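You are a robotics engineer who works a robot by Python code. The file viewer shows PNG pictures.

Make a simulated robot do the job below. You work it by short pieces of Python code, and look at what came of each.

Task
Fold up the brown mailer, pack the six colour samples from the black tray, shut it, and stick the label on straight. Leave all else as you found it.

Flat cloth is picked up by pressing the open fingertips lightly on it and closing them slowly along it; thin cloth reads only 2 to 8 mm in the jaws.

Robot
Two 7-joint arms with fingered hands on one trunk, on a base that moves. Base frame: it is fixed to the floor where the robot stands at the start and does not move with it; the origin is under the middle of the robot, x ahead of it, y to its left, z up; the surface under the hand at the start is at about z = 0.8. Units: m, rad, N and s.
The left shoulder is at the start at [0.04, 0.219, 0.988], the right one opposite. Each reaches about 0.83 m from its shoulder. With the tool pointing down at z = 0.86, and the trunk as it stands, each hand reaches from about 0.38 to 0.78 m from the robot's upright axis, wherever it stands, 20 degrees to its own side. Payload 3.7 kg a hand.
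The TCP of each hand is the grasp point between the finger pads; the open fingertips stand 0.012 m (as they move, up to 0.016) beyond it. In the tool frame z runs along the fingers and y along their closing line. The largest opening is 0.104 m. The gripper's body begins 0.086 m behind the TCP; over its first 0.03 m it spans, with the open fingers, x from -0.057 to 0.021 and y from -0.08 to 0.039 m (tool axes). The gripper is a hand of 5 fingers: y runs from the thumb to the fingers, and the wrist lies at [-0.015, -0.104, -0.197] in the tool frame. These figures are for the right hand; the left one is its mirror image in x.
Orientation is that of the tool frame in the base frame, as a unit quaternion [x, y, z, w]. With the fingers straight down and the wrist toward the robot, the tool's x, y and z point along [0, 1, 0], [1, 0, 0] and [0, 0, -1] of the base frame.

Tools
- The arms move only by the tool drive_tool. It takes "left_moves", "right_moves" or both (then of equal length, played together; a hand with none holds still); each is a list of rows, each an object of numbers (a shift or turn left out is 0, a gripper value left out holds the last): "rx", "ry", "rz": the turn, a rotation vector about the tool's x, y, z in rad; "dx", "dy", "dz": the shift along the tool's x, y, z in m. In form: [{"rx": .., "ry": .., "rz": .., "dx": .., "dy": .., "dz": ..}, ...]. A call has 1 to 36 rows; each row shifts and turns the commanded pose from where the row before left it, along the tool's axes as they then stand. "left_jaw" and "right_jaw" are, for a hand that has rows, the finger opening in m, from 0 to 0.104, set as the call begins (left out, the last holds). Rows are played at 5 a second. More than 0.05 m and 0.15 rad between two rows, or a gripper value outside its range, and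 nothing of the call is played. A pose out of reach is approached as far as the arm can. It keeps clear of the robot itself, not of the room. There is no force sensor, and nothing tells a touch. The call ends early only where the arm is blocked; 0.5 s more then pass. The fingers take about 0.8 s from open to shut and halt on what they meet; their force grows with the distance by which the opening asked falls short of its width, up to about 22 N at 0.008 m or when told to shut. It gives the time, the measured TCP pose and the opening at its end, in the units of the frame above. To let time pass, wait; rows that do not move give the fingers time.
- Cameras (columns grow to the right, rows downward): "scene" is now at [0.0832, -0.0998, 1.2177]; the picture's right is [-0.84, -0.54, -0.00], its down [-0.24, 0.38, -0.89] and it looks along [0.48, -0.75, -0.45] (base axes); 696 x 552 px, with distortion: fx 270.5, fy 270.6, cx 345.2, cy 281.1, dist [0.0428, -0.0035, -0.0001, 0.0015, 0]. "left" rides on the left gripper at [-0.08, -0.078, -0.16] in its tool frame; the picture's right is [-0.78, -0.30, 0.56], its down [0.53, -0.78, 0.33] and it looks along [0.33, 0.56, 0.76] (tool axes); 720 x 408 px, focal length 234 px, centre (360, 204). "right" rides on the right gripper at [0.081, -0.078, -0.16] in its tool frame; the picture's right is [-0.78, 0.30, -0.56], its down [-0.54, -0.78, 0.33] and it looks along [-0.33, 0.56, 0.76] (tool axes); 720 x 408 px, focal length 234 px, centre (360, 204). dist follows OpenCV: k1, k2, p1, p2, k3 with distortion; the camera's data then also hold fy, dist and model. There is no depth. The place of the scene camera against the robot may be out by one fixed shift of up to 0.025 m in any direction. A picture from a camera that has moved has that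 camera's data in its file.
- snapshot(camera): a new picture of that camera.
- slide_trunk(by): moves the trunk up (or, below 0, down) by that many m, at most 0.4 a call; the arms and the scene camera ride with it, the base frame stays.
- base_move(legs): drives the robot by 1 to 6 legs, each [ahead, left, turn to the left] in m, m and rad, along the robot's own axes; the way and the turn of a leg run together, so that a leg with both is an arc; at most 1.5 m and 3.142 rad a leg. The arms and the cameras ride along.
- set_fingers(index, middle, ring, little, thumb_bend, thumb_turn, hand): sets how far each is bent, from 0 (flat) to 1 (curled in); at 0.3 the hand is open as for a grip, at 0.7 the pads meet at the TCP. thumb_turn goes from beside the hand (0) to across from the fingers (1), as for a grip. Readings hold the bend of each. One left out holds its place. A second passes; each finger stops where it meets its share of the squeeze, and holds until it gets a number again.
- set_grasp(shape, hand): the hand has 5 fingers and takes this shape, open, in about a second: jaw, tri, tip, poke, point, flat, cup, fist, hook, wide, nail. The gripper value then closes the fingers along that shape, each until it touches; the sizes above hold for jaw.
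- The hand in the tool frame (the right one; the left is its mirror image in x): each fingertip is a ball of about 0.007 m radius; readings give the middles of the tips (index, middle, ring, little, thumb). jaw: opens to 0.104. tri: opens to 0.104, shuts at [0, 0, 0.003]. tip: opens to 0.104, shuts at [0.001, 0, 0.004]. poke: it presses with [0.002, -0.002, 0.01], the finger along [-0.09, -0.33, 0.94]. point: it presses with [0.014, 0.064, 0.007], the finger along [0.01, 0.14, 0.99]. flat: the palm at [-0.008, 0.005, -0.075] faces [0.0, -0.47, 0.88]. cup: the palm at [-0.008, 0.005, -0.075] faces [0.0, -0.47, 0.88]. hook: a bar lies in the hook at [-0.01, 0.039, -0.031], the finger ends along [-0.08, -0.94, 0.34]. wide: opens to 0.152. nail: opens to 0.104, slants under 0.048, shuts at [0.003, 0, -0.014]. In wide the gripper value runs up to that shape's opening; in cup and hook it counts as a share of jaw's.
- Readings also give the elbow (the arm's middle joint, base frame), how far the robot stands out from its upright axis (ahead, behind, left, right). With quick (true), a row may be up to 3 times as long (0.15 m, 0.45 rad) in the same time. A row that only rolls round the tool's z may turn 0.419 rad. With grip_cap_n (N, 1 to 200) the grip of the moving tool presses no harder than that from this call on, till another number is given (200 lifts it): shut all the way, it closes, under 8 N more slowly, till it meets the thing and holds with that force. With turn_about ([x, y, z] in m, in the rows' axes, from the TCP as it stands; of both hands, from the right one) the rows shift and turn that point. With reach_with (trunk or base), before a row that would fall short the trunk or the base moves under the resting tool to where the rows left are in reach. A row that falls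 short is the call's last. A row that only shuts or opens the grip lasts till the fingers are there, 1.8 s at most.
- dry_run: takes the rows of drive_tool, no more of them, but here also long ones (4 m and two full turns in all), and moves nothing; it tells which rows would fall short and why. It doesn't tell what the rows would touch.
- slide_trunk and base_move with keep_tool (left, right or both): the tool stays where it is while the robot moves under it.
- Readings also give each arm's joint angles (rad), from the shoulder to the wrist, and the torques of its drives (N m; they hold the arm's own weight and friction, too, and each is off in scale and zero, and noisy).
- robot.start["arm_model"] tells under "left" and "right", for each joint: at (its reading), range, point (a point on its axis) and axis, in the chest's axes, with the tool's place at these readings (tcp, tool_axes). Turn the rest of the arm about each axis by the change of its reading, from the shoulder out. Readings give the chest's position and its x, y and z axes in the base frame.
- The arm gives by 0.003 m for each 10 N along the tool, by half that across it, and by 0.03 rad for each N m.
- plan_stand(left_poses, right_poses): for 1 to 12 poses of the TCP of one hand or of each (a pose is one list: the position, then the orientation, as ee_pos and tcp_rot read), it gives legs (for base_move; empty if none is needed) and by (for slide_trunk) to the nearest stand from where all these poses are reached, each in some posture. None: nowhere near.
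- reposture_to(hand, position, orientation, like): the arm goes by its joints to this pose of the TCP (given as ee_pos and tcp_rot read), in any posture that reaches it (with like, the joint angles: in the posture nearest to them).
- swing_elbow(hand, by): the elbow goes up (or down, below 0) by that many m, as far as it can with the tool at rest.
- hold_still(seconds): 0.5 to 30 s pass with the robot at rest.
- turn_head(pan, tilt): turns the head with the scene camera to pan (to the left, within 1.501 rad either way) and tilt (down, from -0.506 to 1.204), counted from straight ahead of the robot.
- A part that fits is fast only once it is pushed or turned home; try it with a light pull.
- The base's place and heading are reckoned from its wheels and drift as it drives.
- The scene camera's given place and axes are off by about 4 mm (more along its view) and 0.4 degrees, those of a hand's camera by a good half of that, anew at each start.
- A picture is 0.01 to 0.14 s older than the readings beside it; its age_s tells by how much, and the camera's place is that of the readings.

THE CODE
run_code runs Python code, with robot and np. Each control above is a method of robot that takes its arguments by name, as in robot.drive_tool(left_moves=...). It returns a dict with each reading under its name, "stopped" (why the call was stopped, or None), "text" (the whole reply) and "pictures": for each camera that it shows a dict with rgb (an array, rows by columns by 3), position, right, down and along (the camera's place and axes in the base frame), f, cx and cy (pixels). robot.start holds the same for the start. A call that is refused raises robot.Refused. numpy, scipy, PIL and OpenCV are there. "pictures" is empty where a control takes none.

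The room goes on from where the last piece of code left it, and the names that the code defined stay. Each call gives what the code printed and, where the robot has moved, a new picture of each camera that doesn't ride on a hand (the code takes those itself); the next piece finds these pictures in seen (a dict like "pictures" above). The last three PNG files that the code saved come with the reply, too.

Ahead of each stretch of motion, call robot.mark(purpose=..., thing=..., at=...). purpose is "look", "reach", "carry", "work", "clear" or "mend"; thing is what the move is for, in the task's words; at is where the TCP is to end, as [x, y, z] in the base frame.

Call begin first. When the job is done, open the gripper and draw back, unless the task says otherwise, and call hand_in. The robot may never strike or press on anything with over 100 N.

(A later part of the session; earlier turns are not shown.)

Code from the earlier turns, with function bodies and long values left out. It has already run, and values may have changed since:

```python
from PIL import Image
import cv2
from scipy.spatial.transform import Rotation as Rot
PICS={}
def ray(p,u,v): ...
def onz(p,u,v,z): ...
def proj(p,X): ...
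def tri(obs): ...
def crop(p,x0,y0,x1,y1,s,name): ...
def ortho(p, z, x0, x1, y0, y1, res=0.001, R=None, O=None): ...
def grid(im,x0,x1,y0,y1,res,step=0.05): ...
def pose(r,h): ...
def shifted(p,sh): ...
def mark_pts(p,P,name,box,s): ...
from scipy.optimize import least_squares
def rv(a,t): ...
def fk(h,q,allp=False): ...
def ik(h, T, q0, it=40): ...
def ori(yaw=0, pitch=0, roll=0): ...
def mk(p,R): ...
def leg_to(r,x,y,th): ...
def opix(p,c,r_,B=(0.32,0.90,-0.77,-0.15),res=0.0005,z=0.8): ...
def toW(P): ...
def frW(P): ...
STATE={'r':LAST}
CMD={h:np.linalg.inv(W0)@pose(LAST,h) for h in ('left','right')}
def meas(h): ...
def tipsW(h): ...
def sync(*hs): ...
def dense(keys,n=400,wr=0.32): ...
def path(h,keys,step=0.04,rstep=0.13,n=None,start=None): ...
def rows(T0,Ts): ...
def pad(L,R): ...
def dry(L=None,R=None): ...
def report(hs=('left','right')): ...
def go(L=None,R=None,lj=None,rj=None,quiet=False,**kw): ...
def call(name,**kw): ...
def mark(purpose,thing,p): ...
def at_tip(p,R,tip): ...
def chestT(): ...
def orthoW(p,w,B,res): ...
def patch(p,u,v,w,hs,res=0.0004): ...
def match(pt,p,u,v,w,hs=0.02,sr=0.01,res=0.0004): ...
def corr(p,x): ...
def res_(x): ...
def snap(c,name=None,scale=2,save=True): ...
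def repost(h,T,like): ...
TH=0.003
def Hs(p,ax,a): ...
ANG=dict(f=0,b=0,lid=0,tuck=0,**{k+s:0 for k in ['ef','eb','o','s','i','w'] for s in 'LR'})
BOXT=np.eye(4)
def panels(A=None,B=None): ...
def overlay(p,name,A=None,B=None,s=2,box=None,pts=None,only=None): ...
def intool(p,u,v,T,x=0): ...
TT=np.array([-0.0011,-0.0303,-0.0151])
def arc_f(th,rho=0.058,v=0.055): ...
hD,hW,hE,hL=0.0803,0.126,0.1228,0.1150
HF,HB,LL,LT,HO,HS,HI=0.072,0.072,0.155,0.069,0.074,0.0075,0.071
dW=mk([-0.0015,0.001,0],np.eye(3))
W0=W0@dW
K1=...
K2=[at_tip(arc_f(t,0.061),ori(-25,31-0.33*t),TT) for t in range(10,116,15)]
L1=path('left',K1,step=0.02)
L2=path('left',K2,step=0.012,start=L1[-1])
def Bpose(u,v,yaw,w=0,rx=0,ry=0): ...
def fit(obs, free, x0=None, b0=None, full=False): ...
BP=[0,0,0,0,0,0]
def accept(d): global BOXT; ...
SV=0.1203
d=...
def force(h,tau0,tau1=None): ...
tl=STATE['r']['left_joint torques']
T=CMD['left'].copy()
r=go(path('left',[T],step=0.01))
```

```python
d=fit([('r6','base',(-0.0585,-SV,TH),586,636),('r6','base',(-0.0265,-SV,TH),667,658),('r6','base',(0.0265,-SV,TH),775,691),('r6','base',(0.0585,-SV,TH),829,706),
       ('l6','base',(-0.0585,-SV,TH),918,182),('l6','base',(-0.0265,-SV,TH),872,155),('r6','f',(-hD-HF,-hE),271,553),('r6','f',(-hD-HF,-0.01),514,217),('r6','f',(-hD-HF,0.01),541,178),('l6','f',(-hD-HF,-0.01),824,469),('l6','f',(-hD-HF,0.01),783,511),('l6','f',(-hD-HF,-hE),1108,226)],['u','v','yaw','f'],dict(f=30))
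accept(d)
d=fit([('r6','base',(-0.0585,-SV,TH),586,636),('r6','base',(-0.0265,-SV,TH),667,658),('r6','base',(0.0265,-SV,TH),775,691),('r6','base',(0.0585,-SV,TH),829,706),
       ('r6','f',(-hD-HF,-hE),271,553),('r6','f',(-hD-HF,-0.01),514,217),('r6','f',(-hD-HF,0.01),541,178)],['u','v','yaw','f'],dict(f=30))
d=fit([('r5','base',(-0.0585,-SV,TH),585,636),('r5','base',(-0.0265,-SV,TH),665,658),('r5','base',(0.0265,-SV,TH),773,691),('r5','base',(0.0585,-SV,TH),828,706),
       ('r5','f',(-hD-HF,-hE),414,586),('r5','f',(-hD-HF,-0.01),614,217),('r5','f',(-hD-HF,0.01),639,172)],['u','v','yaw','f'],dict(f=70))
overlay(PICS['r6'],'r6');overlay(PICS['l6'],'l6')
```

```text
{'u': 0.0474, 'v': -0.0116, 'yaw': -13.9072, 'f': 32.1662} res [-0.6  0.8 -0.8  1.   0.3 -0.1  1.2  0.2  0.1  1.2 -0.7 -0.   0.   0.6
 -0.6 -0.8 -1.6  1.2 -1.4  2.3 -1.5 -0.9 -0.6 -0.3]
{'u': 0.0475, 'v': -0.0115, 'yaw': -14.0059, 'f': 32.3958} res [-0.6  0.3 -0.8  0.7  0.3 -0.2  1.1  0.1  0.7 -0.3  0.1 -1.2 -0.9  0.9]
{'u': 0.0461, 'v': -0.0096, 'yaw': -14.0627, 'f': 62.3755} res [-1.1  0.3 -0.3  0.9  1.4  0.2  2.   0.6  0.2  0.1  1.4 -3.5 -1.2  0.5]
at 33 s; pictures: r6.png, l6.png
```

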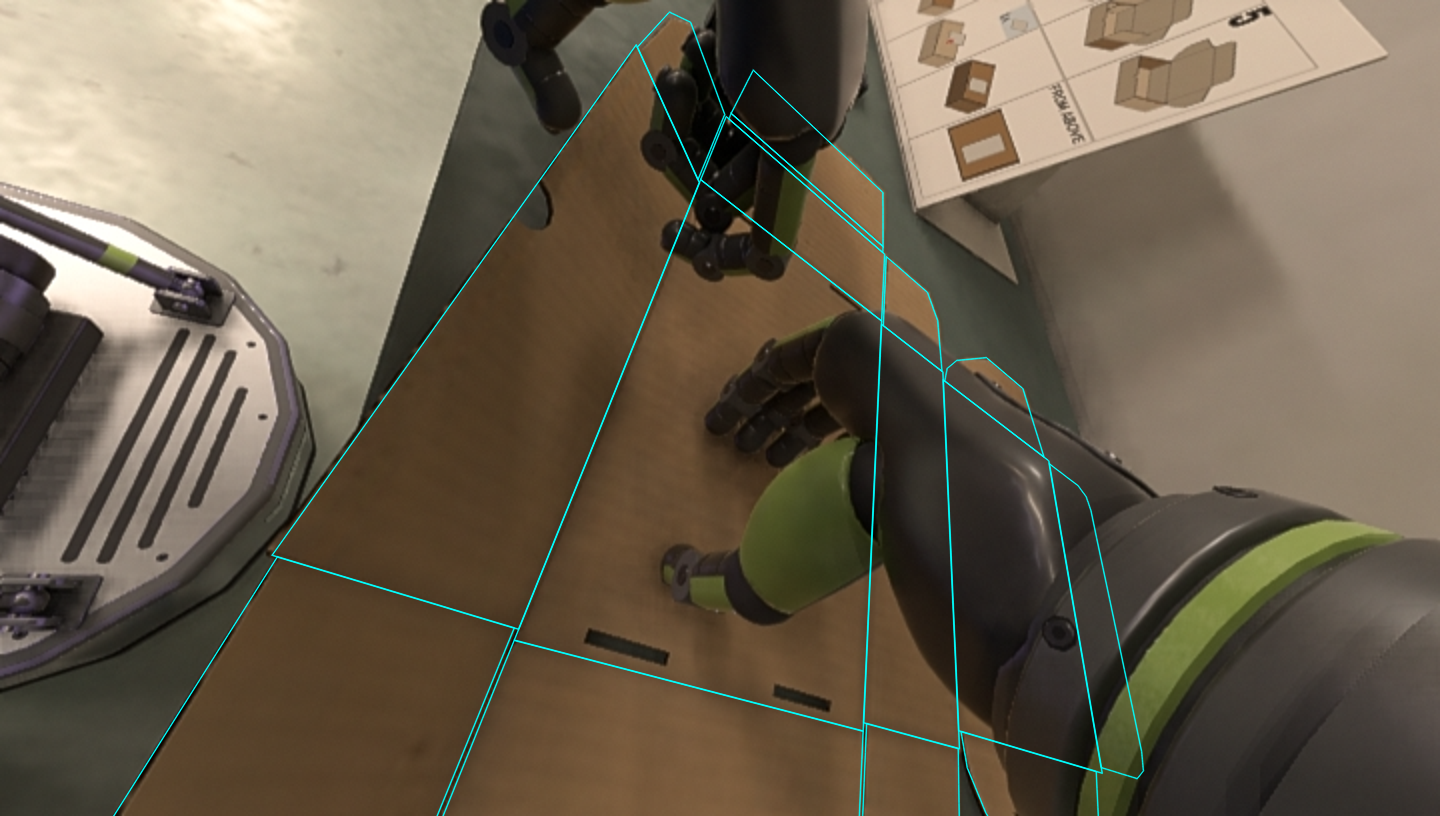

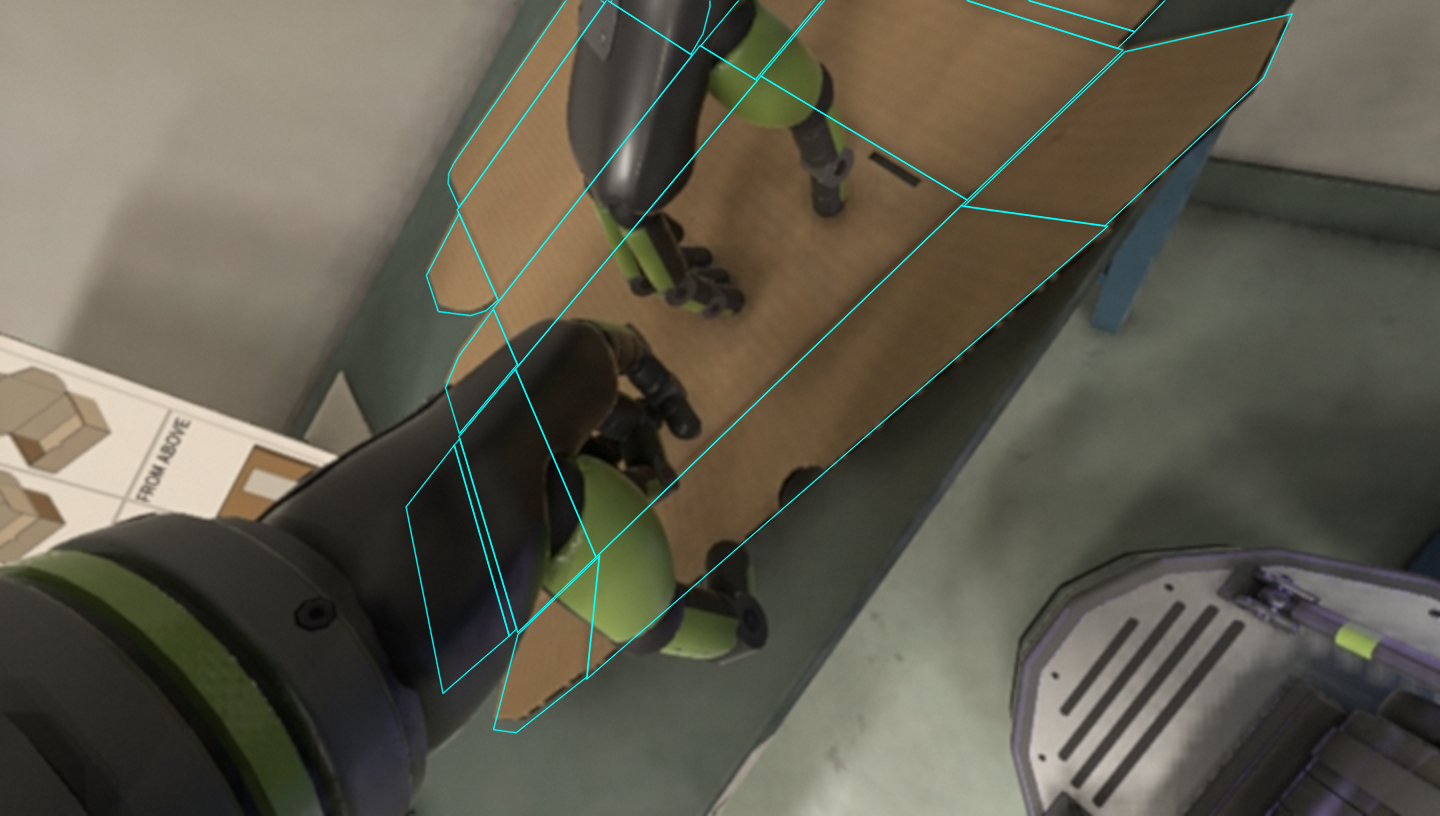

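```python
MCP=np.array([[0.009,0.027,-0.075],[-0.011,0.029,-0.076],[-0.029,0.026,-0.078],[-0.046,0.020,-0.083]]);FL=np.array([[0.043,0.024,0.018],[0.044,0.025,0.018],[0.042,0.024,0.018],[0.036,0.02,0.017]])
CMC=np.array([0.002,-0.026,-0.098]);TL_=np.array([0.046,0.034,0.021])
def chain(b,tip,Ls,sg,k):
    d=tip[1:]-b[1:];D=np.linalg.norm(d)
    def pts(a):
        ang=np.array([0,a,a+k*a]);return np.cumsum(np.stack([Ls*np.cos(ang),Ls*np.sin(ang)],1),0)
    A=np.linspace(0,1.9,60);Ds=np.array([np.linalg.norm(pts(a)[-1]) for a in A]);a=np.interp(-D,-Ds,A);P=pts(a);P*=D/np.linalg.norm(P[-1])
    e=P[-1]/D;al=P@e;pe=P@np.array([-e[1],e[0]]);e3=d/D;n3=np.array([e3[1],-e3[0]])*sg
    yz=b[1:]+np.outer(al,e3)-np.outer(pe,n3);x=b[0]+(tip[0]-b[0])*np.cumsum(Ls)/Ls.sum()
    return np.vstack([b,np.c_[x,yz]])
def handcaps(h,tips):
    m=np.array([-1 if h=='left' else 1,1,1]);tips=np.array(tips)*m;C=[]
    for i in range(4):
        J=chain(MCP[i],tips[i],FL[i],1,0.7)
        for j,rr in enumerate((0.0095,0.0085,0.007)):C.append(('imrl'[i]+str(j),J[j],J[j+1],rr))
        C.append(('palm',MCP[i]-[0,0.008,0.006],np.array([-0.015+(MCP[i][0]+0.018)*0.6,-0.04,-0.115]),0.015))
    J=chain(CMC,tips[4],TL_,-1,2.0)
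    C+=[('t0',J[0],J[0]*0.35+J[1]*0.65,0.018),('t1',J[1],J[2],0.0095),('t2',J[2],J[3],0.007)]
    C+=[('flange',np.array([-0.015,-0.055,-0.132]),np.array([-0.015,-0.104,-0.197]),0.03),('wrist',np.array([-0.015,-0.104,-0.197]),np.array([-0.015,-0.104,-0.197]),0.05),
        ('cam',np.array([0.087,-0.086,-0.171]),np.array([0.087,-0.086,-0.171]),0.022),('brk',np.array([0.08,-0.086,-0.175]),np.array([0.01,-0.082,-0.168]),0.01)]
    N=[];P=[];R=[]
    for n,a,b,rr in C:
        k=max(1,int(np.ceil(np.linalg.norm(b-a)/(rr*0.7))))
        for s in (np.linspace(0,1,k+1) if np.linalg.norm(b-a)>0 else [0]):N.append(n);P.append((a+(b-a)*s)*m);R.append(rr)
    return np.array(N),np.array(P),np.array(R)
def hand_now(h):return handcaps(h,STATE['r'][h+'_fingertips'])
def place(H,T):return H[1]@T[:3,:3].T+T[:3,3]
def poly_dist(X,T,Q):
    Ti=np.linalg.inv(T);x=X@Ti[:3,:3].T+Ti[:3,3];q=(Q@Ti[:3,:3].T+Ti[:3,3])[:,:2];a=q;b=np.roll(q,-1,0);e=b-a
    w=x[:,None,:2]-a[None];t=np.clip((w*e).sum(2)/(e*e).sum(1),0,1);d2=np.linalg.norm(w-t[...,None]*e,axis=2).min(1)
    cr=e[None,:,0]*w[...,1]-e[None,:,1]*w[...,0];ins=(cr>=0).all(1)|(cr<=0).all(1)
    return np.hypot(np.where(ins,0,d2),x[:,2]-TH/2)-TH/2
def clear(H,T,A=None,B=None,skip=(),thr=0.006,other=None,P=None):
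    X=place(H,T);out={}
    for n,(Tp,Q) in (P or panels(A,B)).items():
        d=poly_dist(X,Tp,Q)-H[2]
        for i in np.where(d<thr)[0]:
            if H[0][i] in skip:continue
            k=H[0][i]+'-'+n;out[k]=min(out.get(k,1),d[i])
    d=np.where(X[:,0]>-0.119-H[2],X[:,2]-H[2],1)
    for i in np.where(d<thr)[0]:k=H[0][i]+'-table';out[k]=min(out.get(k,1),d[i])
    if other is not None:
        Y=place(*other);D=np.linalg.norm(X[:,None]-Y[None],axis=2)-H[2][:,None]-other[0][2][None];i,j=np.unravel_index(D.argmin(),D.shape)
        if D[i,j]<0.025:out[H[0][i]+'-other.'+other[0][0][j]]=D[i,j]
    return {str(k):round(float(v)*1e3) for k,v in out.items()}
def draw_hand(p,name,items,s=2):
    im=np.array(crop(p,0,0,p['rgb'].shape[1],p['rgb'].shape[0],s,name))
    for H,T in items:
        X=frW(place(H,T));z=(X-p['position'])@p['along']
        for (u,v),zz,rr in zip((proj(p,X)+.5)*s,z,H[2]):
            if zz>0.05 and abs(u)<3000 and abs(v)<3000:cv2.circle(im,(int(u),int(v)),int(rr*p['f']/zz*s),(255,255,0),1)
    Image.fromarray(im).save(name+'.png')
HL_nail=hand_now('left');HR_50=hand_now('right')
draw_hand(PICS['l6'],'a',[(HR_50,meas('right'))]);draw_hand(PICS['r6'],'b',[(HL_nail,meas('left'))]);draw_hand(snap('scene','s6',save=False),'c',[(HL_nail,meas('left')),(HR_50,meas('right'))])
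```

```text
at 33 s; pictures: a.png, b.png, c.png
```

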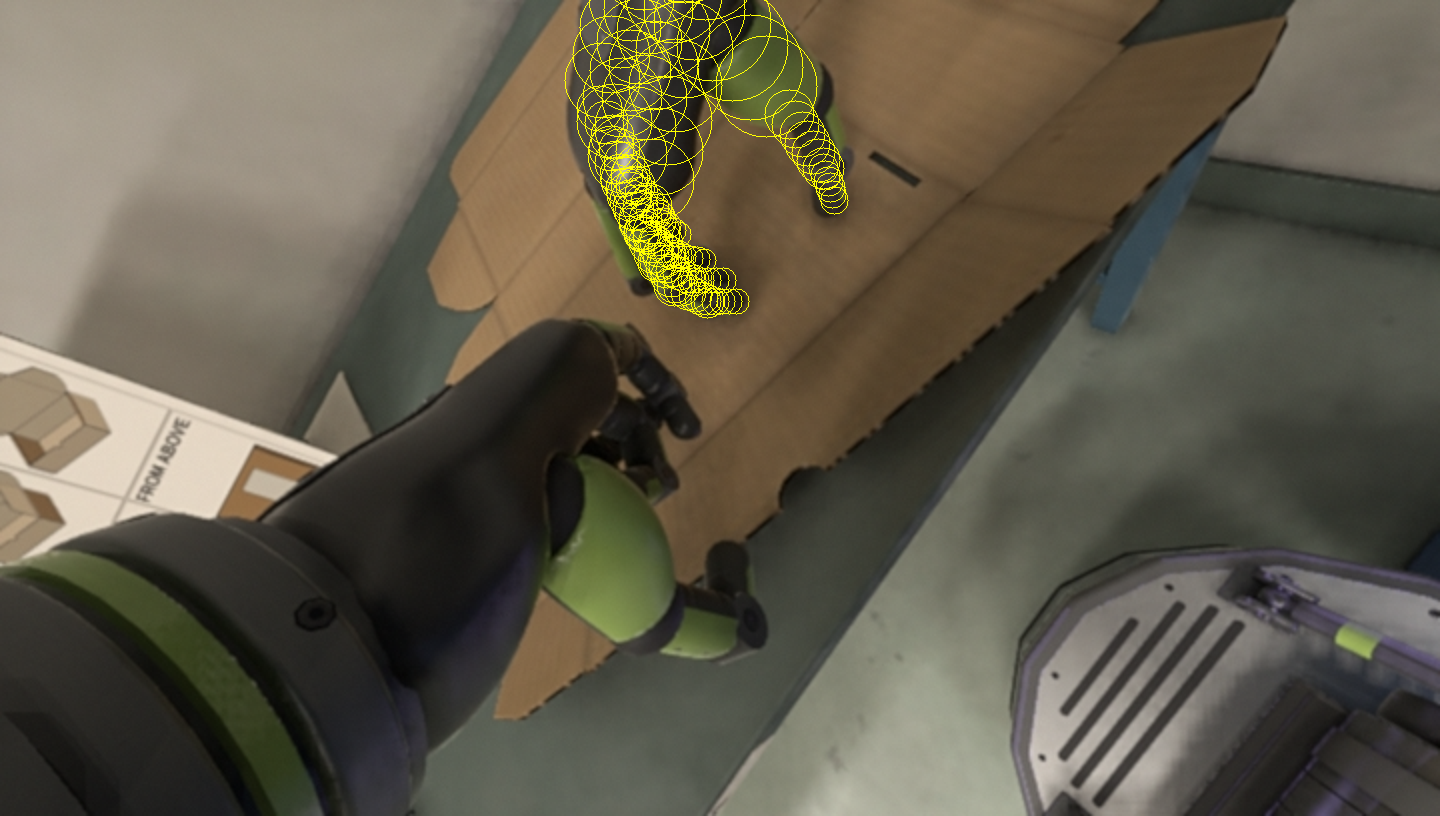

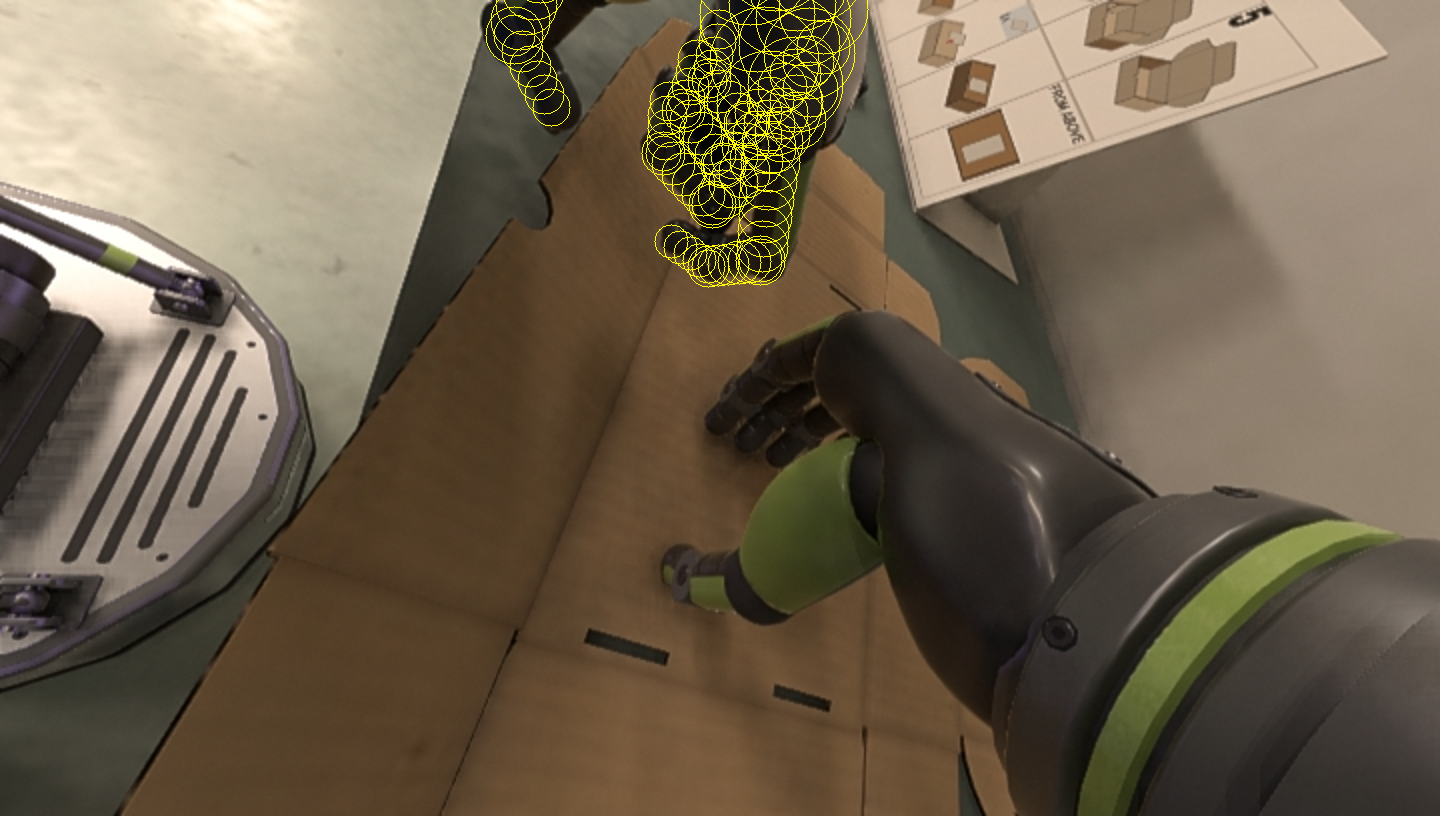

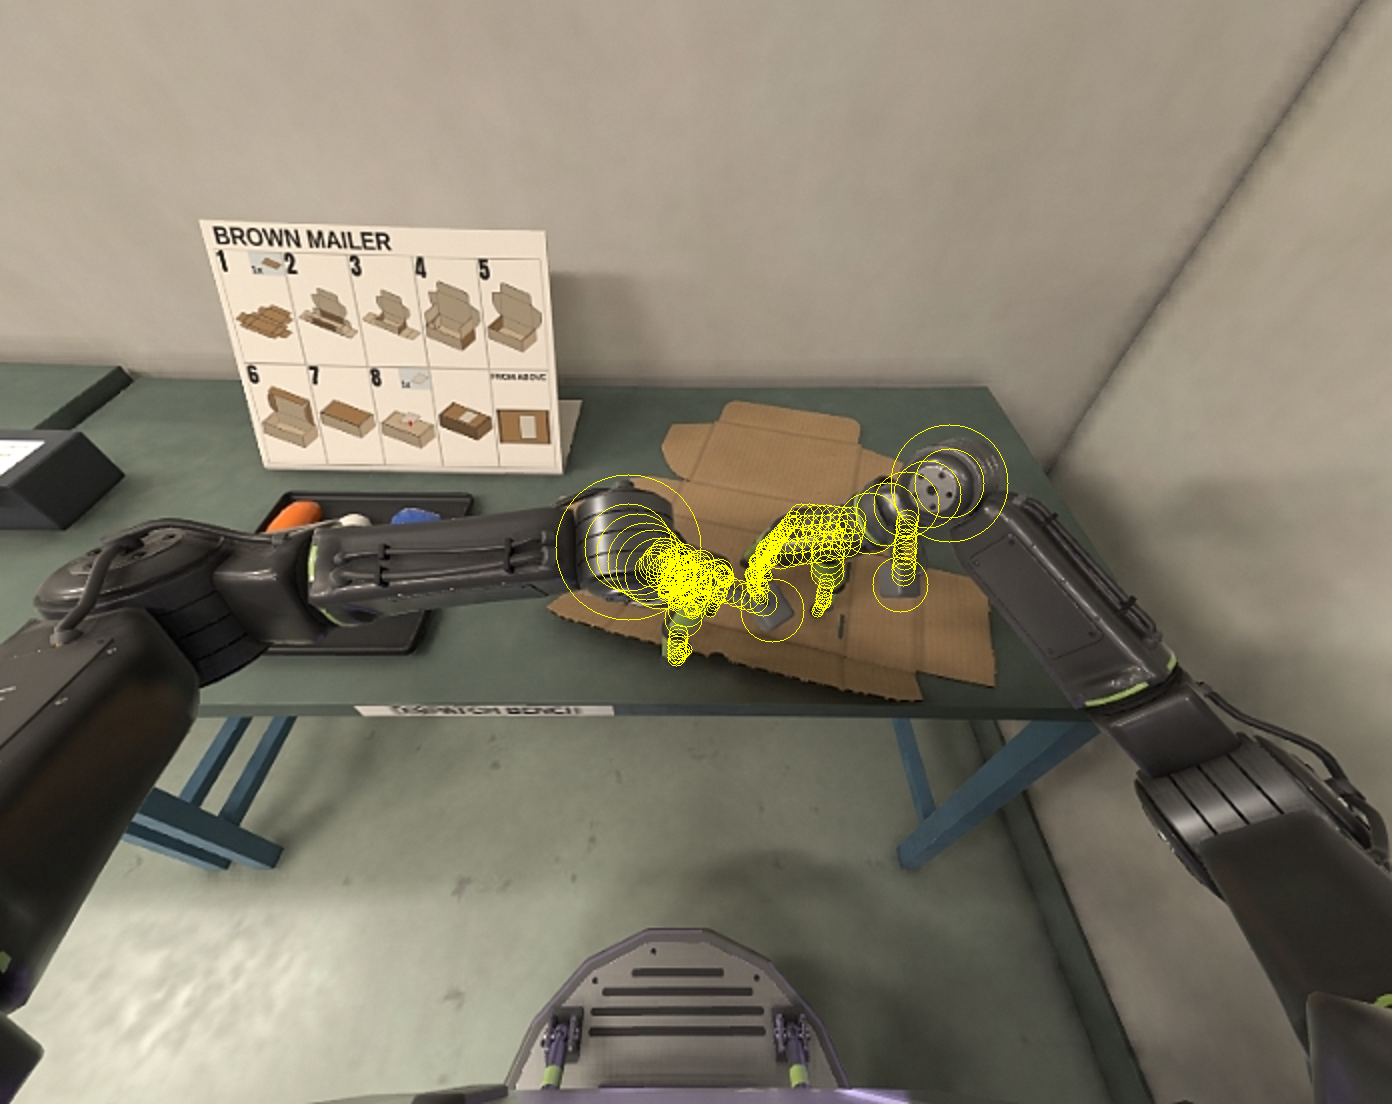

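```python
J104=np.array([[0.0066,0.0585,0.003],[-0.0106,0.0594,0.004],[-0.0277,0.0594,0.0],[-0.043,0.0567,-0.019],[0.0002,-0.0593,0.0021]]);J50=np.array([[0.0054,0.0324,0.0045],[-0.0112,0.032,0.0036],[-0.0271,0.0335,-0.0002],[-0.0418,0.0354,-0.0124],[0.0005,-0.0332,0.003]]);J0=np.array([[0.006,0.007,0.004],[-0.011,0.007,0.004],[-0.027,0.008,0],[-0.042,0.01,-0.012],[0,-0.008,0.003]])
def jawtips(h,w):
    t=J0+(J50-J0)*w/0.05 if w<0.05 else J50+(J104-J50)*(w-0.05)/0.054
    return t*[-1 if h=='left' else 1,1,1]
def jawH(h,w):return handcaps(h,jawtips(h,w))
NAIL45=np.array([[-0.0015,0.0292,-0.0138],[0.0086,-0.0037,-0.0464],[0.0248,-0.0063,-0.055],[0.0356,-0.008,-0.0624],[-0.0011,-0.0303,-0.0151]])
BT=Bpose(-0.035,-0.005,0)
A120=dict(b=122,lid=8,wL=20)
for yaw,u,v,wd in [(15,-0.03,-0.01,0.06),(25,-0.033,-0.02,0.06),(35,-0.038,-0.02,0.065),(45,-0.04,-0.03,0.07)]:
    T=BT@mk([u,v,0.0135],ori(yaw));H=jawH('right',wd)
    q,e,pts=ik('right',np.linalg.inv(chestT())@T,STATE['r']['right_joint angles'])
    print(yaw,clear(H,T,A120,BT,skip=('i2','m2','r2','t2'),thr=0.02),q.round(2),round(e,4))
def bpt(th,rad,v,off,B):
    t=np.radians(th);return (B@np.r_[hD+rad*np.cos(t)+off*np.sin(t),v,TH/2+rad*np.sin(t)-off*np.cos(t),1])[:3]
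def oriB(yaw,pitch,rot):  # hand pose then turned about the back crease
    return Rot.from_euler('y',-rot,degrees=True).as_matrix()@ori(yaw,pitch)
Thold=BT@mk([-0.033,-0.02,0.0135],ori(25));Hh=jawH('right',0.06)
q=STATE['r']['left_joint angles']
for th,lid,wg,yaw,pit,rot,rad,v in [(0,0,0,-55,5,0,0.100,0.163),(8,2,5,-55,8,7,0.108,0.151),(30,6,18,-60,20,25,0.108,0.147),(60,8,20,-65,35,42,0.108,0.143),(90,8,20,-70,45,55,0.108,0.14),(122,8,20,-70,50,72,0.108,0.14)]:
    A=dict(b=th,lid=lid,wL=wg);P=panels(A,BT)
    tip=(P['wL'][0]@np.r_[hD+rad,v,-0.007,1])[:3] if th else bpt(0,rad,v,-0.006,BT)
    T=at_tip(tip,oriB(yaw,pit,rot),TT);q,e,pts=ik('left',np.linalg.inv(chestT())@T,q)
    print(th,tip.round(3),clear(HL_nail,T,A,BT,other=(Hh,Thold),thr=0.008),q.round(2),round(e,4),(chestT()@np.r_[pts[3],1])[:3].round(2))
```

```text
15 {'i1-base': 14, 'm1-base': 14, 'r1-base': 19, 'l2-base': 17, 't1-base': 19, 'm0-b': 14, 'm1-b': 15, 'r0-b': 11, 'r1-b': 12, 'l0-b': 16, 'l1-b': 16, 'i0-lid': 9, 'palm-lid': -5, 'm0-lid': 3, 'm1-lid': 15, 'r0-lid': 1, 'r1-lid': 11, 'l0-lid': -1, 'l1-lid': 10, 'flange-lid': 7, 'flange-tuck': 3, 'wrist-tuck': -17, 'i1-table': 17, 'i2-table': 2, 'm1-table': 17, 'm2-table': 3, 'r2-table': 7, 't2-table': 4} [ 0.49  0.43 -0.74  2.19  0.31 -1.67  0.69] 0.0
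25 {'i1-base': 14, 'm1-base': 14, 'r1-base': 19, 'l2-base': 17, 't1-base': 19, 'm0-b': 18, 'm1-b': 19, 'r0-b': 12, 'r1-b': 13, 'l0-b': 14, 'l1-b': 14, 'l2-b': 20, 'i0-lid': 14, 'palm-lid': -8, 'm0-lid': 6, 'm1-lid': 18, 'r0-lid': 1, 'r1-lid': 12, 'l0-lid': -4, 'l1-lid': 8, 'flange-lid': 4, 'wrist-lid': 18, 'flange-tuck': -2, 'wrist-tuck': -22, 'i1-table': 17, 'i2-table': 2, 'm1-table': 17, 'm2-table': 3, 'r2-table': 7, 't2-table': 4} [ 0.48  0.52 -0.7   2.2   0.46 -1.56  0.54] 0.0
35 {'i1-base': 15, 'm1-base': 14, 'r1-base': 19, 'l2-base': 18, 't1-base': 19, 'r0-b': 16, 'r1-b': 17, 'l0-b': 14, 'l1-b': 15, 'l2-b': 20, 'palm-lid': -9, 'm0-lid': 10, 'r0-lid': 3, 'r1-lid': 15, 'l0-lid': -4, 'l1-lid': 8, 'flange-lid': 2, 'wrist-lid': 13, 'flange-tuck': -7, 'wrist-tuck': -27, 'i1-table': 18, 'i2-table': 2, 'm1-table': 17, 'm2-table': 3, 'r2-table': 7, 't2-table': 4} [ 0.49  0.56 -0.68  2.19  0.6  -1.48  0.38] 0.0
45 {'i1-base': 15, 'm1-base': 15, 'r1-base': 19, 'l2-base': 18, 't1-base': 19, 'r0-b': 19, 'l0-b': 14, 'l1-b': 14, 'l2-b': 19, 'm0-lid': 13, 'palm-lid': -11, 'r0-lid': 4, 'r1-lid': 17, 'l0-lid': -6, 'l1-lid': 8, 'l2-lid': 20, 'flange-lid': -4, 'wrist-lid': 3, 'flange-tuck': -15, 'wrist-tuck': -35, 'flange-wR': 7, 'wrist-wR': 10, 'i1-table': 18, 'i2-table': 3, 'm1-table': 18, 'm2-table': 3, 'r2-table': 7, 't2-table': 4} [ 0.49  0.63 -0.65  2.16  0.77 -1.4   0.18] 0.0
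0 [0.145 0.158 0.008] {'i2-lid': 1, 'i2-wL': 1, 't2-wL': 3, 'i2-table': 4, 't1-table': 6, 't2-table': 1} [ 1.26  0.28 -1.35  0.8   1.71 -0.83 -0.69] 0.0001 [-0.16  0.36  0.22]
8 [0.153 0.147 0.013] {'i1-lid': -2, 'i2-lid': -8, 'm0-lid': 7, 'm1-lid': 6, 'i2-wL': 4, 'm0-wL': 7, 'm1-wL': 2, 'm2-wL': 4, 'r1-wL': 7, 't1-wL': 4, 't2-wL': -2, 't2-table': 6} [ 1.23  0.34 -1.35  0.94  1.65 -0.66 -0.66] 0.0001 [-0.17  0.37  0.22]
30 [0.136 0.143 0.06 ] {'i2-lid': 7, 'r1-wL': 7, 't1-wL': 5, 't2-wL': 0} [ 1.08  0.56 -1.23  1.34  1.7  -0.34 -0.98] 0.0 [-0.21  0.44  0.19]
60 [0.093 0.139 0.098] {'m1-wL': 7, 'r1-wL': 0, 'r2-wL': 1, 'l1-wL': -1, 'l2-wL': 0, 't1-wL': 5, 't2-wL': 0} [ 0.65  0.53 -0.69  1.52  2.12 -0.52 -1.93] 0.0001 [-0.28  0.43  0.1 ]
90 [0.04  0.136 0.109] {'m1-wL': 1, 'm2-wL': 2, 'r0-wL': -1, 'r1-wL': -9, 'r2-wL': -8, 'palm-wL': -3, 'l0-wL': -9, 'l1-wL': -10, 'l2-wL': -6, 't0-wL': 7, 't1-wL': 4, 't2-wL': -1} [ 0.45  0.48 -0.48  1.6   2.26 -0.81 -2.36] 0.0 [-0.32  0.42  0.07]
122 [-0.016  0.136  0.09 ] {'i2-lid': 5, 'm0-lid': 5, 'm1-lid': 6, 'r0-lid': 7, 'cam-iL': -2, 'brk-iL': -9, 'm0-wL': 1, 'm1-wL': -8, 'm2-wL': -7, 'palm-wL': -12, 'r0-wL': -11, 'r1-wL': -6, 'r2-wL': 1, 'l0-wL': -2, 'l1-wL': 5, 't0-wL': 3, 't1-wL': 3, 't2-wL': -1, 'cam-table': -42, 'brk-table': -24} [ 0.25  0.42 -0.36  1.64  2.33 -1.06 -2.8 ] 0.0 [-0.37  0.4   0.04]
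at 33 s; pictures: none, as the robot has not moved
```

```python
HB_rel=mk([-0.010,-0.045,0.0],ori(90))
def holdpose(B,w,rel=None):
    T=(HB_rel if rel is None else rel).copy();T[2,3]=w;return B@T
HR100=jawH('right',0.10)
print(clear(HR100,holdpose(BOXT,0.0135),thr=0.008),clear(HR100,holdpose(BOXT,0.0135),dict(f=125),thr=0.012))
mark('mend','slide the blank back',holdpose(np.eye(4),0.01)[:3,3])
T0=CMD['right'].copy();T0[2,3]=0.028
r=go(R=path('right',[T0],step=0.02),quiet=True)
Lp=path('left',[mk([-0.095,0.065,0.075],ori(-20,3)),mk([-0.145,0.075,0.075],ori(-20,10))],n=4)
Rp_=path('right',[holdpose(BOXT,0.026)],n=4)
print([clear(HL_nail,a,other=(HR100,b)) for a,b in zip(Lp,Rp_)])
r=go(Lp,Rp_,rj=0.10);t_free=r['right_joint torques'];print(r['right_fingertips'])
r=go(R=path('right',[holdpose(BOXT,0.0085)],step=0.009));print(force('right',t_free),r['right_fingertips'])
```

```text
{'i2-base': 0, 'm2-base': 0, 'r2-base': 4, 't2-base': 1, 'i2-table': 3, 'm2-table': 3, 'r2-table': 7, 't2-table': 4} {'i2-base': 0, 'm2-base': 0, 'r2-base': 4, 't2-base': 1, 'i0-f': 10, 'i2-table': 3, 'm2-table': 3, 'r2-table': 7, 't2-table': 4}
[{}, {}, {}, {}]
left pos [-0.1481  0.071   0.0727] err mm [-3.1 -4.  -2.3] rot 0.006 w 0.0454 q [ 1.18  0.48 -1.53  2.47  0.4  -1.7   1.45] elb [-0.19  0.41  0.2 ]
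   tips [[-123.9, 60.6, 91.5], [-156.4, 83.2, 117.7], [-154.7, 99.8, 125.6], [-153.9, 111.0, 132.6], [-179.9, 80.5, 82.5]]
right pos [ 0.0257 -0.0522  0.0256] err mm [-1.2  0.7 -0.4] rot 0.004 w 0.0961 q [ 0.81  0.51 -0.64  1.54  1.27 -1.44 -0.68] elb [-0.23 -0.3   0.13]
   tips [[33.5, 4.6, 22.7], [50.3, 0.8, 21.1], [66.8, -3.5, 24.8], [79.8, -11.7, 42.8], [11.6, -107.9, 23.6]]
[[0.0062, 0.057, 0.0029], [-0.0111, 0.0574, 0.0044], [-0.0281, 0.0572, 0.0006], [-0.0426, 0.0523, -0.0174], [0.0002, -0.0575, 0.0021]]
right pos [ 0.0271 -0.0527  0.0116] err mm [0.2 0.1 3.1] rot 0.013 w 0.0957 q [ 0.78  0.51 -0.64  1.52  1.26 -1.4  -0.71] elb [-0.23 -0.3   0.13]
   tips [[34.9, 4.1, 9.3], [51.8, 0.3, 7.9], [68.2, -4.0, 11.8], [80.9, -12.5, 29.8], [13.0, -108.5, 8.8]]
[-0.4251  0.2041 -6.3097] [[0.0062, 0.057, 0.0029], [-0.0111, 0.0574, 0.0044], [-0.0281, 0.0572, 0.0006], [-0.0426, 0.0523, -0.0174], [0.0002, -0.0575, 0.0021]]
at 35 s; pictures: scene
```

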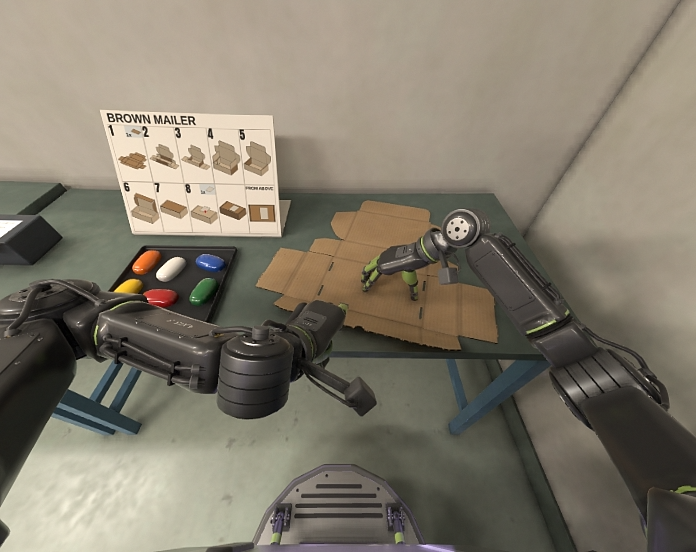

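```python
r=go(R=path('right',[holdpose(Bpose(0,-0.005,0),0.0085)],step=0.012,rstep=0.06));print(force('right',t_free))
accept(dict(u=0,v=-0.005,yaw=0))
snap('right','r7',save=False);snap('left','l7',save=False)
overlay(PICS['r7'],'r7');overlay(PICS['l7'],'l7')
```

```text
right pos [-0.0093 -0.0487  0.0112] err mm [0.7 1.3 2.7] rot 0.014 w 0.0962 q [ 0.77  0.53 -0.65  1.57  1.37 -1.49 -0.88] elb [-0.23 -0.31  0.13]
   tips [[-15.1, 8.4, 9.0], [1.9, 9.0, 7.7], [19.1, 8.3, 11.4], [33.6, 3.1, 29.4], [-9.9, -106.2, 8.4]]
[-4.1261 -1.1713 -5.8972]
at 37 s; pictures: scene, r7.png, l7.png
```

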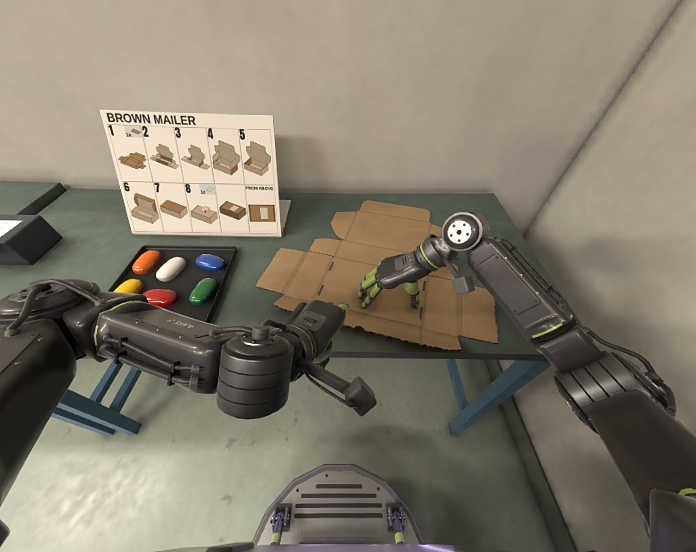

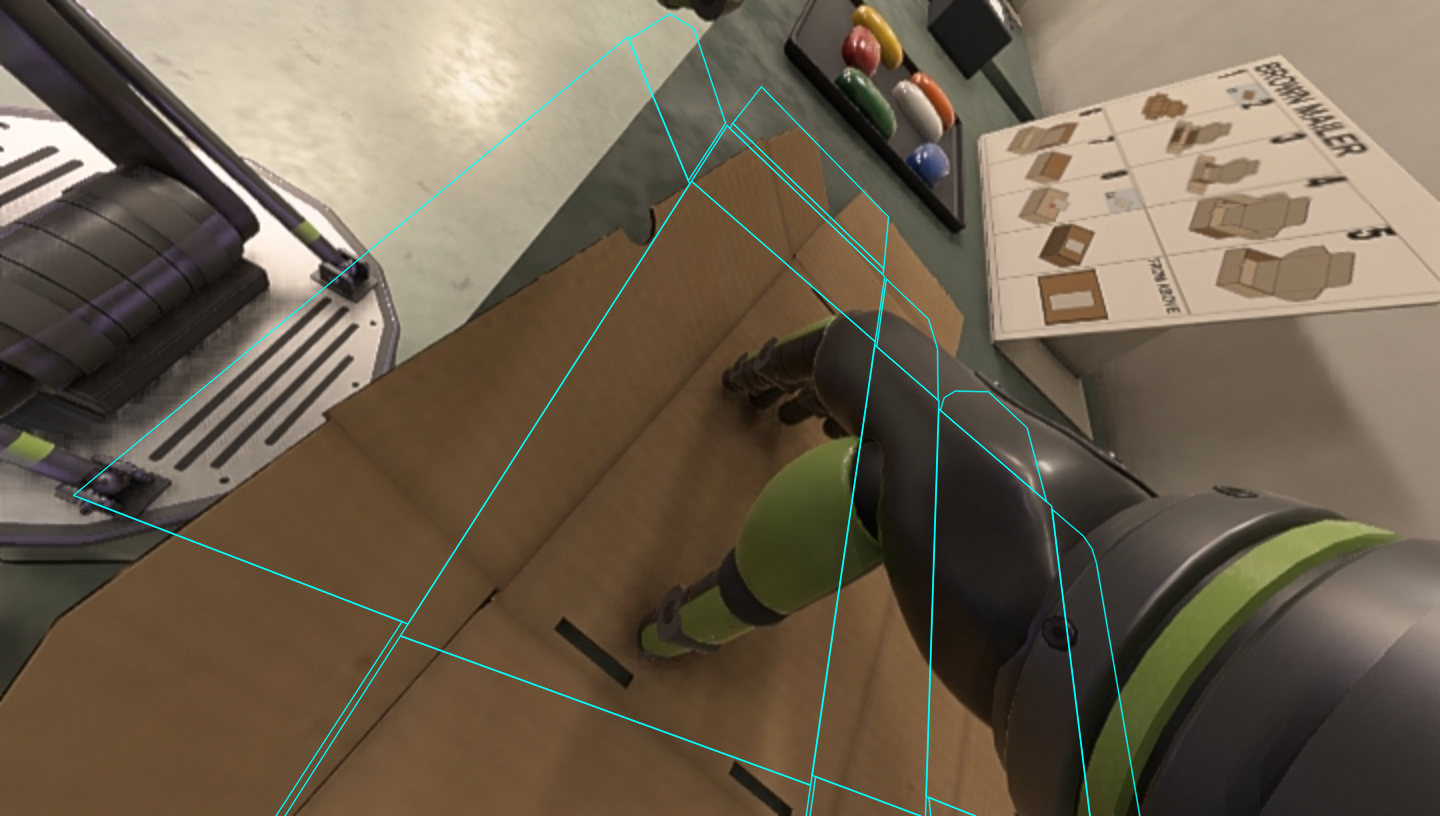

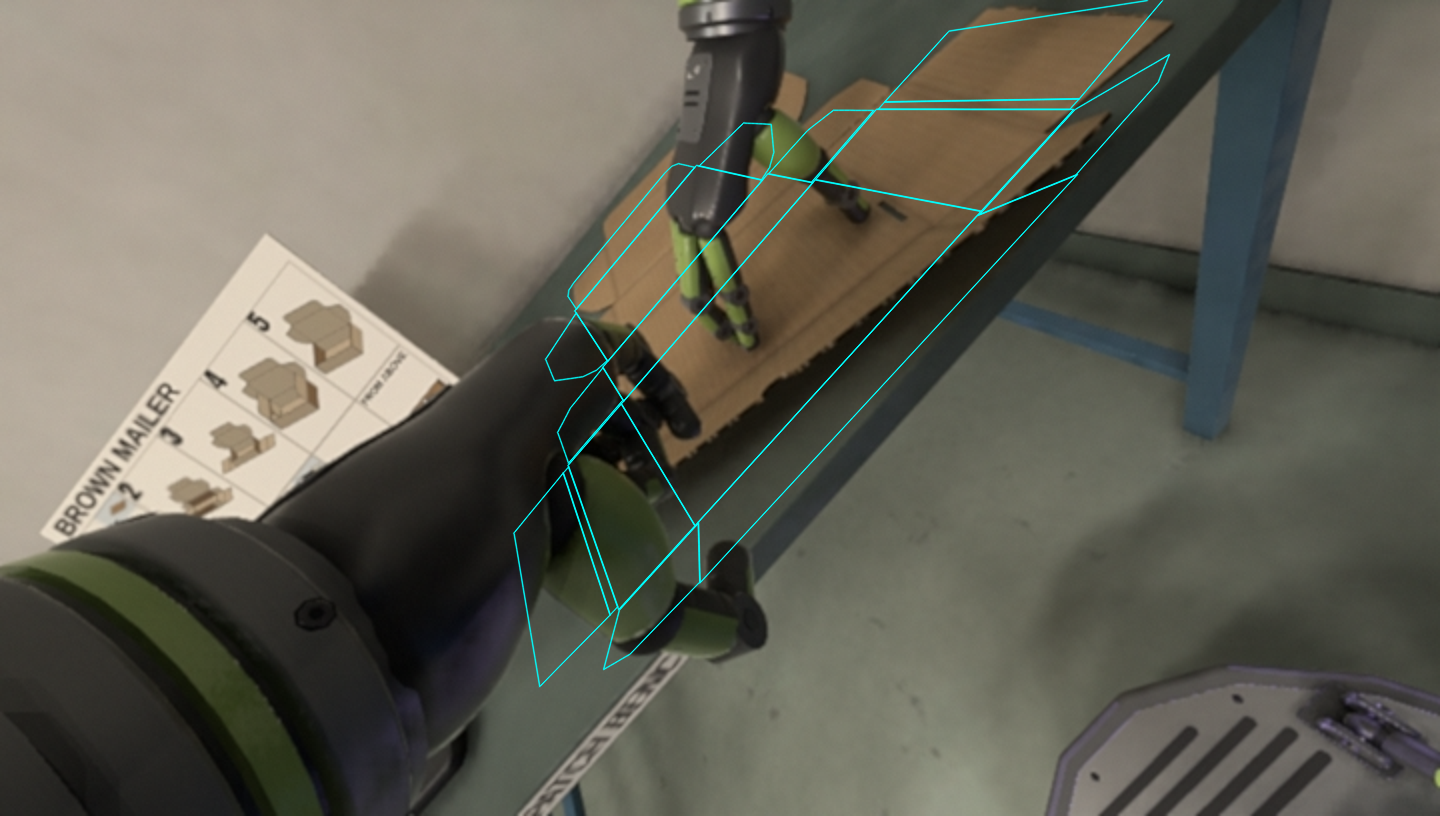

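```python
d=fit([('r7','base',(-0.0585,-SV,TH),561,624),('r7','base',(-0.0265,-SV,TH),629,682),('r7','base',(0.0265,-SV,TH),734,767),('r7','f',(-hD-HF,-hE),325,413),('r7','f',(-hD-HF,-0.01),622,229),('r7','f',(-hD-HF,0.01),651,208),('l7','base',(-0.0585,-SV,TH),904,220),('l7','base',(-0.0265,-SV,TH),880,203),('l7','iR',(-0.0745,-0.2785),1172,21)],['u','v','yaw','f'],dict(u=0.047,v=-0.01,yaw=-14))
accept(d)
def BW(p,B=None):return ((BOXT if B is None else B)@np.r_[p,1])[:3]
def Bat(p,R,tip):return BOXT@at_tip(p,R,tip)
Th=holdpose(BOXT,0.004)
T0=CMD['right'].copy();T0[2,3]=0.019
Rp_=path('right',[T0,holdpose(BOXT,0.02),holdpose(BOXT,0.012)],step=0.015)
K1=[Bat([-0.178,0.075,0.06],ori(-5,10),TT),Bat([-0.168,0.073,0.026],ori(-5,20),TT),Bat(arc_f(28,0.060,0.07),ori(-5,20),TT)]
K2=[Bat(arc_f(t,0.060,0.07),ori(-5,20-0.28*(t-28)),TT) for t in list(range(40,120,15))+[124]]
L1=path('left',K1,step=0.02);L2=path('left',K2,step=0.012,start=L1[-1])
for T in L1:print(clear(HL_nail,T,other=(HR100,Th)))
for t,T in zip(list(range(40,120,15))+[124],K2):print(t,clear(HL_nail,T,dict(f=t),other=(HR100,Th)))
dry(L1+L2)
```

```text
{'u': 0.0455, 'v': -0.0106, 'yaw': -13.7926, 'f': 31.2615} res [-0.4  0.   1.1 -0.2  1.5  0.3  1.4  0.6 -0.9 -1.3 -0.8 -0.2  1.2 -0.3
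  0.3 -0.1  2.2  0.3]
{}
{}
{}
{}
{}
{}
{'t2-f': 4}
40 {'t2-f': 0}
55 {'t2-f': 0}
70 {'t2-f': 0}
85 {'t2-f': 1}
100 {'t2-f': 1}
115 {'t2-f': 1}
124 {'t2-f': 1}
every row is in reach
left fingertips at the last pose, as now bent (base frame): [[0.453, -0.531, 0.848], [0.435, -0.507, 0.885], [0.442, -0.492, 0.893], [0.447, -0.483, 0.9], [0.403, -0.499, 0.856]]
at 37 s; pictures: scene
```

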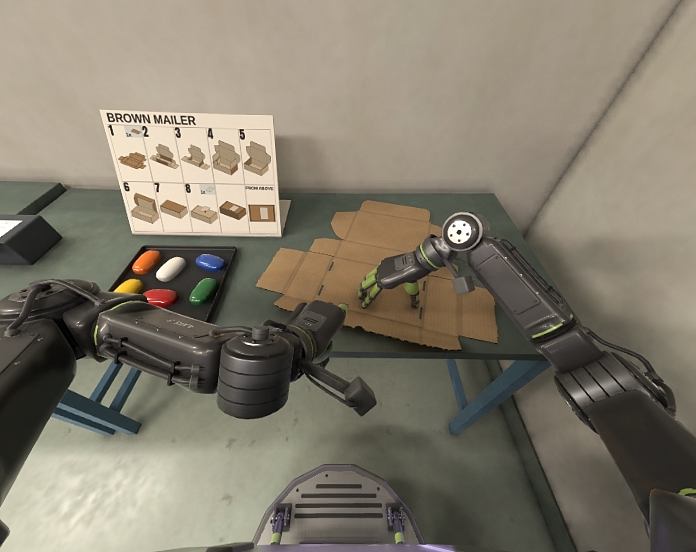

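```python
mark('reach','mailer floor and front wall',L1[-1][:3,3])
Rp_=path('right',[T0,holdpose(BOXT,0.02),holdpose(BOXT,0.012),holdpose(BOXT,0.003)],step=0.012,n=len(L1))
r=go(L1,Rp_);print(force('right',t_free),r['right_fingertips'])
```

```text
left pos [-0.0402  0.0779  0.016 ] err mm [-1.3 -2.4 -2.3] rot 0.004 w 0.0454 q [ 1.07  0.57 -1.6   2.13  0.08 -1.26  1.4 ] elb [-0.21  0.44  0.18]
   tips [[-19.1, 69.2, 38.9], [-55.7, 92.4, 58.3], [-55.5, 109.5, 65.5], [-56.0, 121.1, 71.8], [-73.3, 87.1, 20.2]]
right pos [ 0.0256 -0.0518  0.01  ] err mm [0.5 0.1 7. ] rot 0.024 w 0.0949 q [ 0.77  0.51 -0.64  1.52  1.27 -1.39 -0.72] elb [-0.23 -0.3   0.13]
   tips [[32.9, 5.1, 8.3], [49.3, -0.0, 8.1], [66.3, -2.7, 10.9], [79.8, -11.0, 28.7], [12.1, -108.0, 6.7]]
[  0.758    1.0154 -14.574 ] [[0.0062, 0.057, 0.0029], [-0.0109, 0.0558, 0.0032], [-0.0281, 0.0572, 0.0006], [-0.0433, 0.0527, -0.0172], [0.0, -0.0579, 0.002]]
at 39 s; pictures: scene
```

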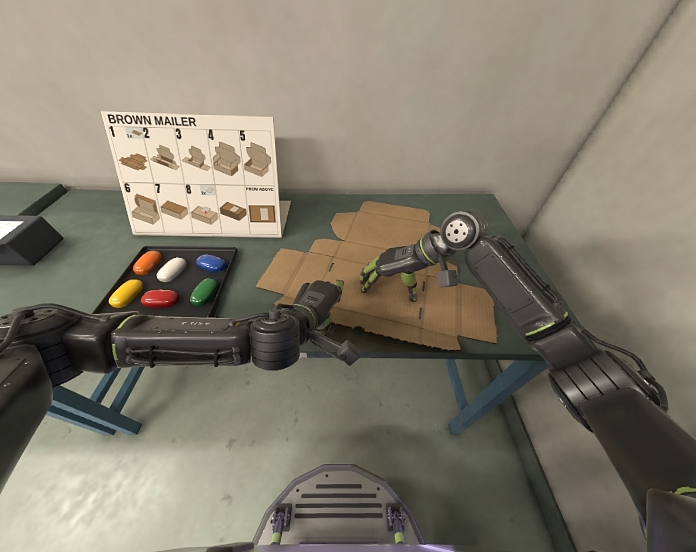

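```python
CMD['left'][:3,3]+=[-0.0008,-0.0033,-0.0024]
L2=path('left',K2,step=0.012)
mark('work','fold up the front wall',L2[-1][:3,3])
r=go(L2)
snap('right','r8',save=False);snap('left','l8',save=False)
overlay(PICS['r8'],'r8',dict(f=124));overlay(PICS['l8'],'l8',dict(f=124))
```

```text
left pos [0.0334 0.0626 0.0387] err mm [-3.6  0.5  1.3] rot 0.004 w 0.0445 q [ 1.33  0.34 -1.47  1.59  0.92 -1.26  0.94] elb [-0.16  0.37  0.24]
   tips [[61.9, 51.3, 49.0], [37.9, 70.3, 85.2], [41.7, 86.1, 94.0], [44.4, 96.6, 101.5], [6.9, 70.5, 57.2]]
at 41 s; pictures: scene, r8.png, l8.png
```

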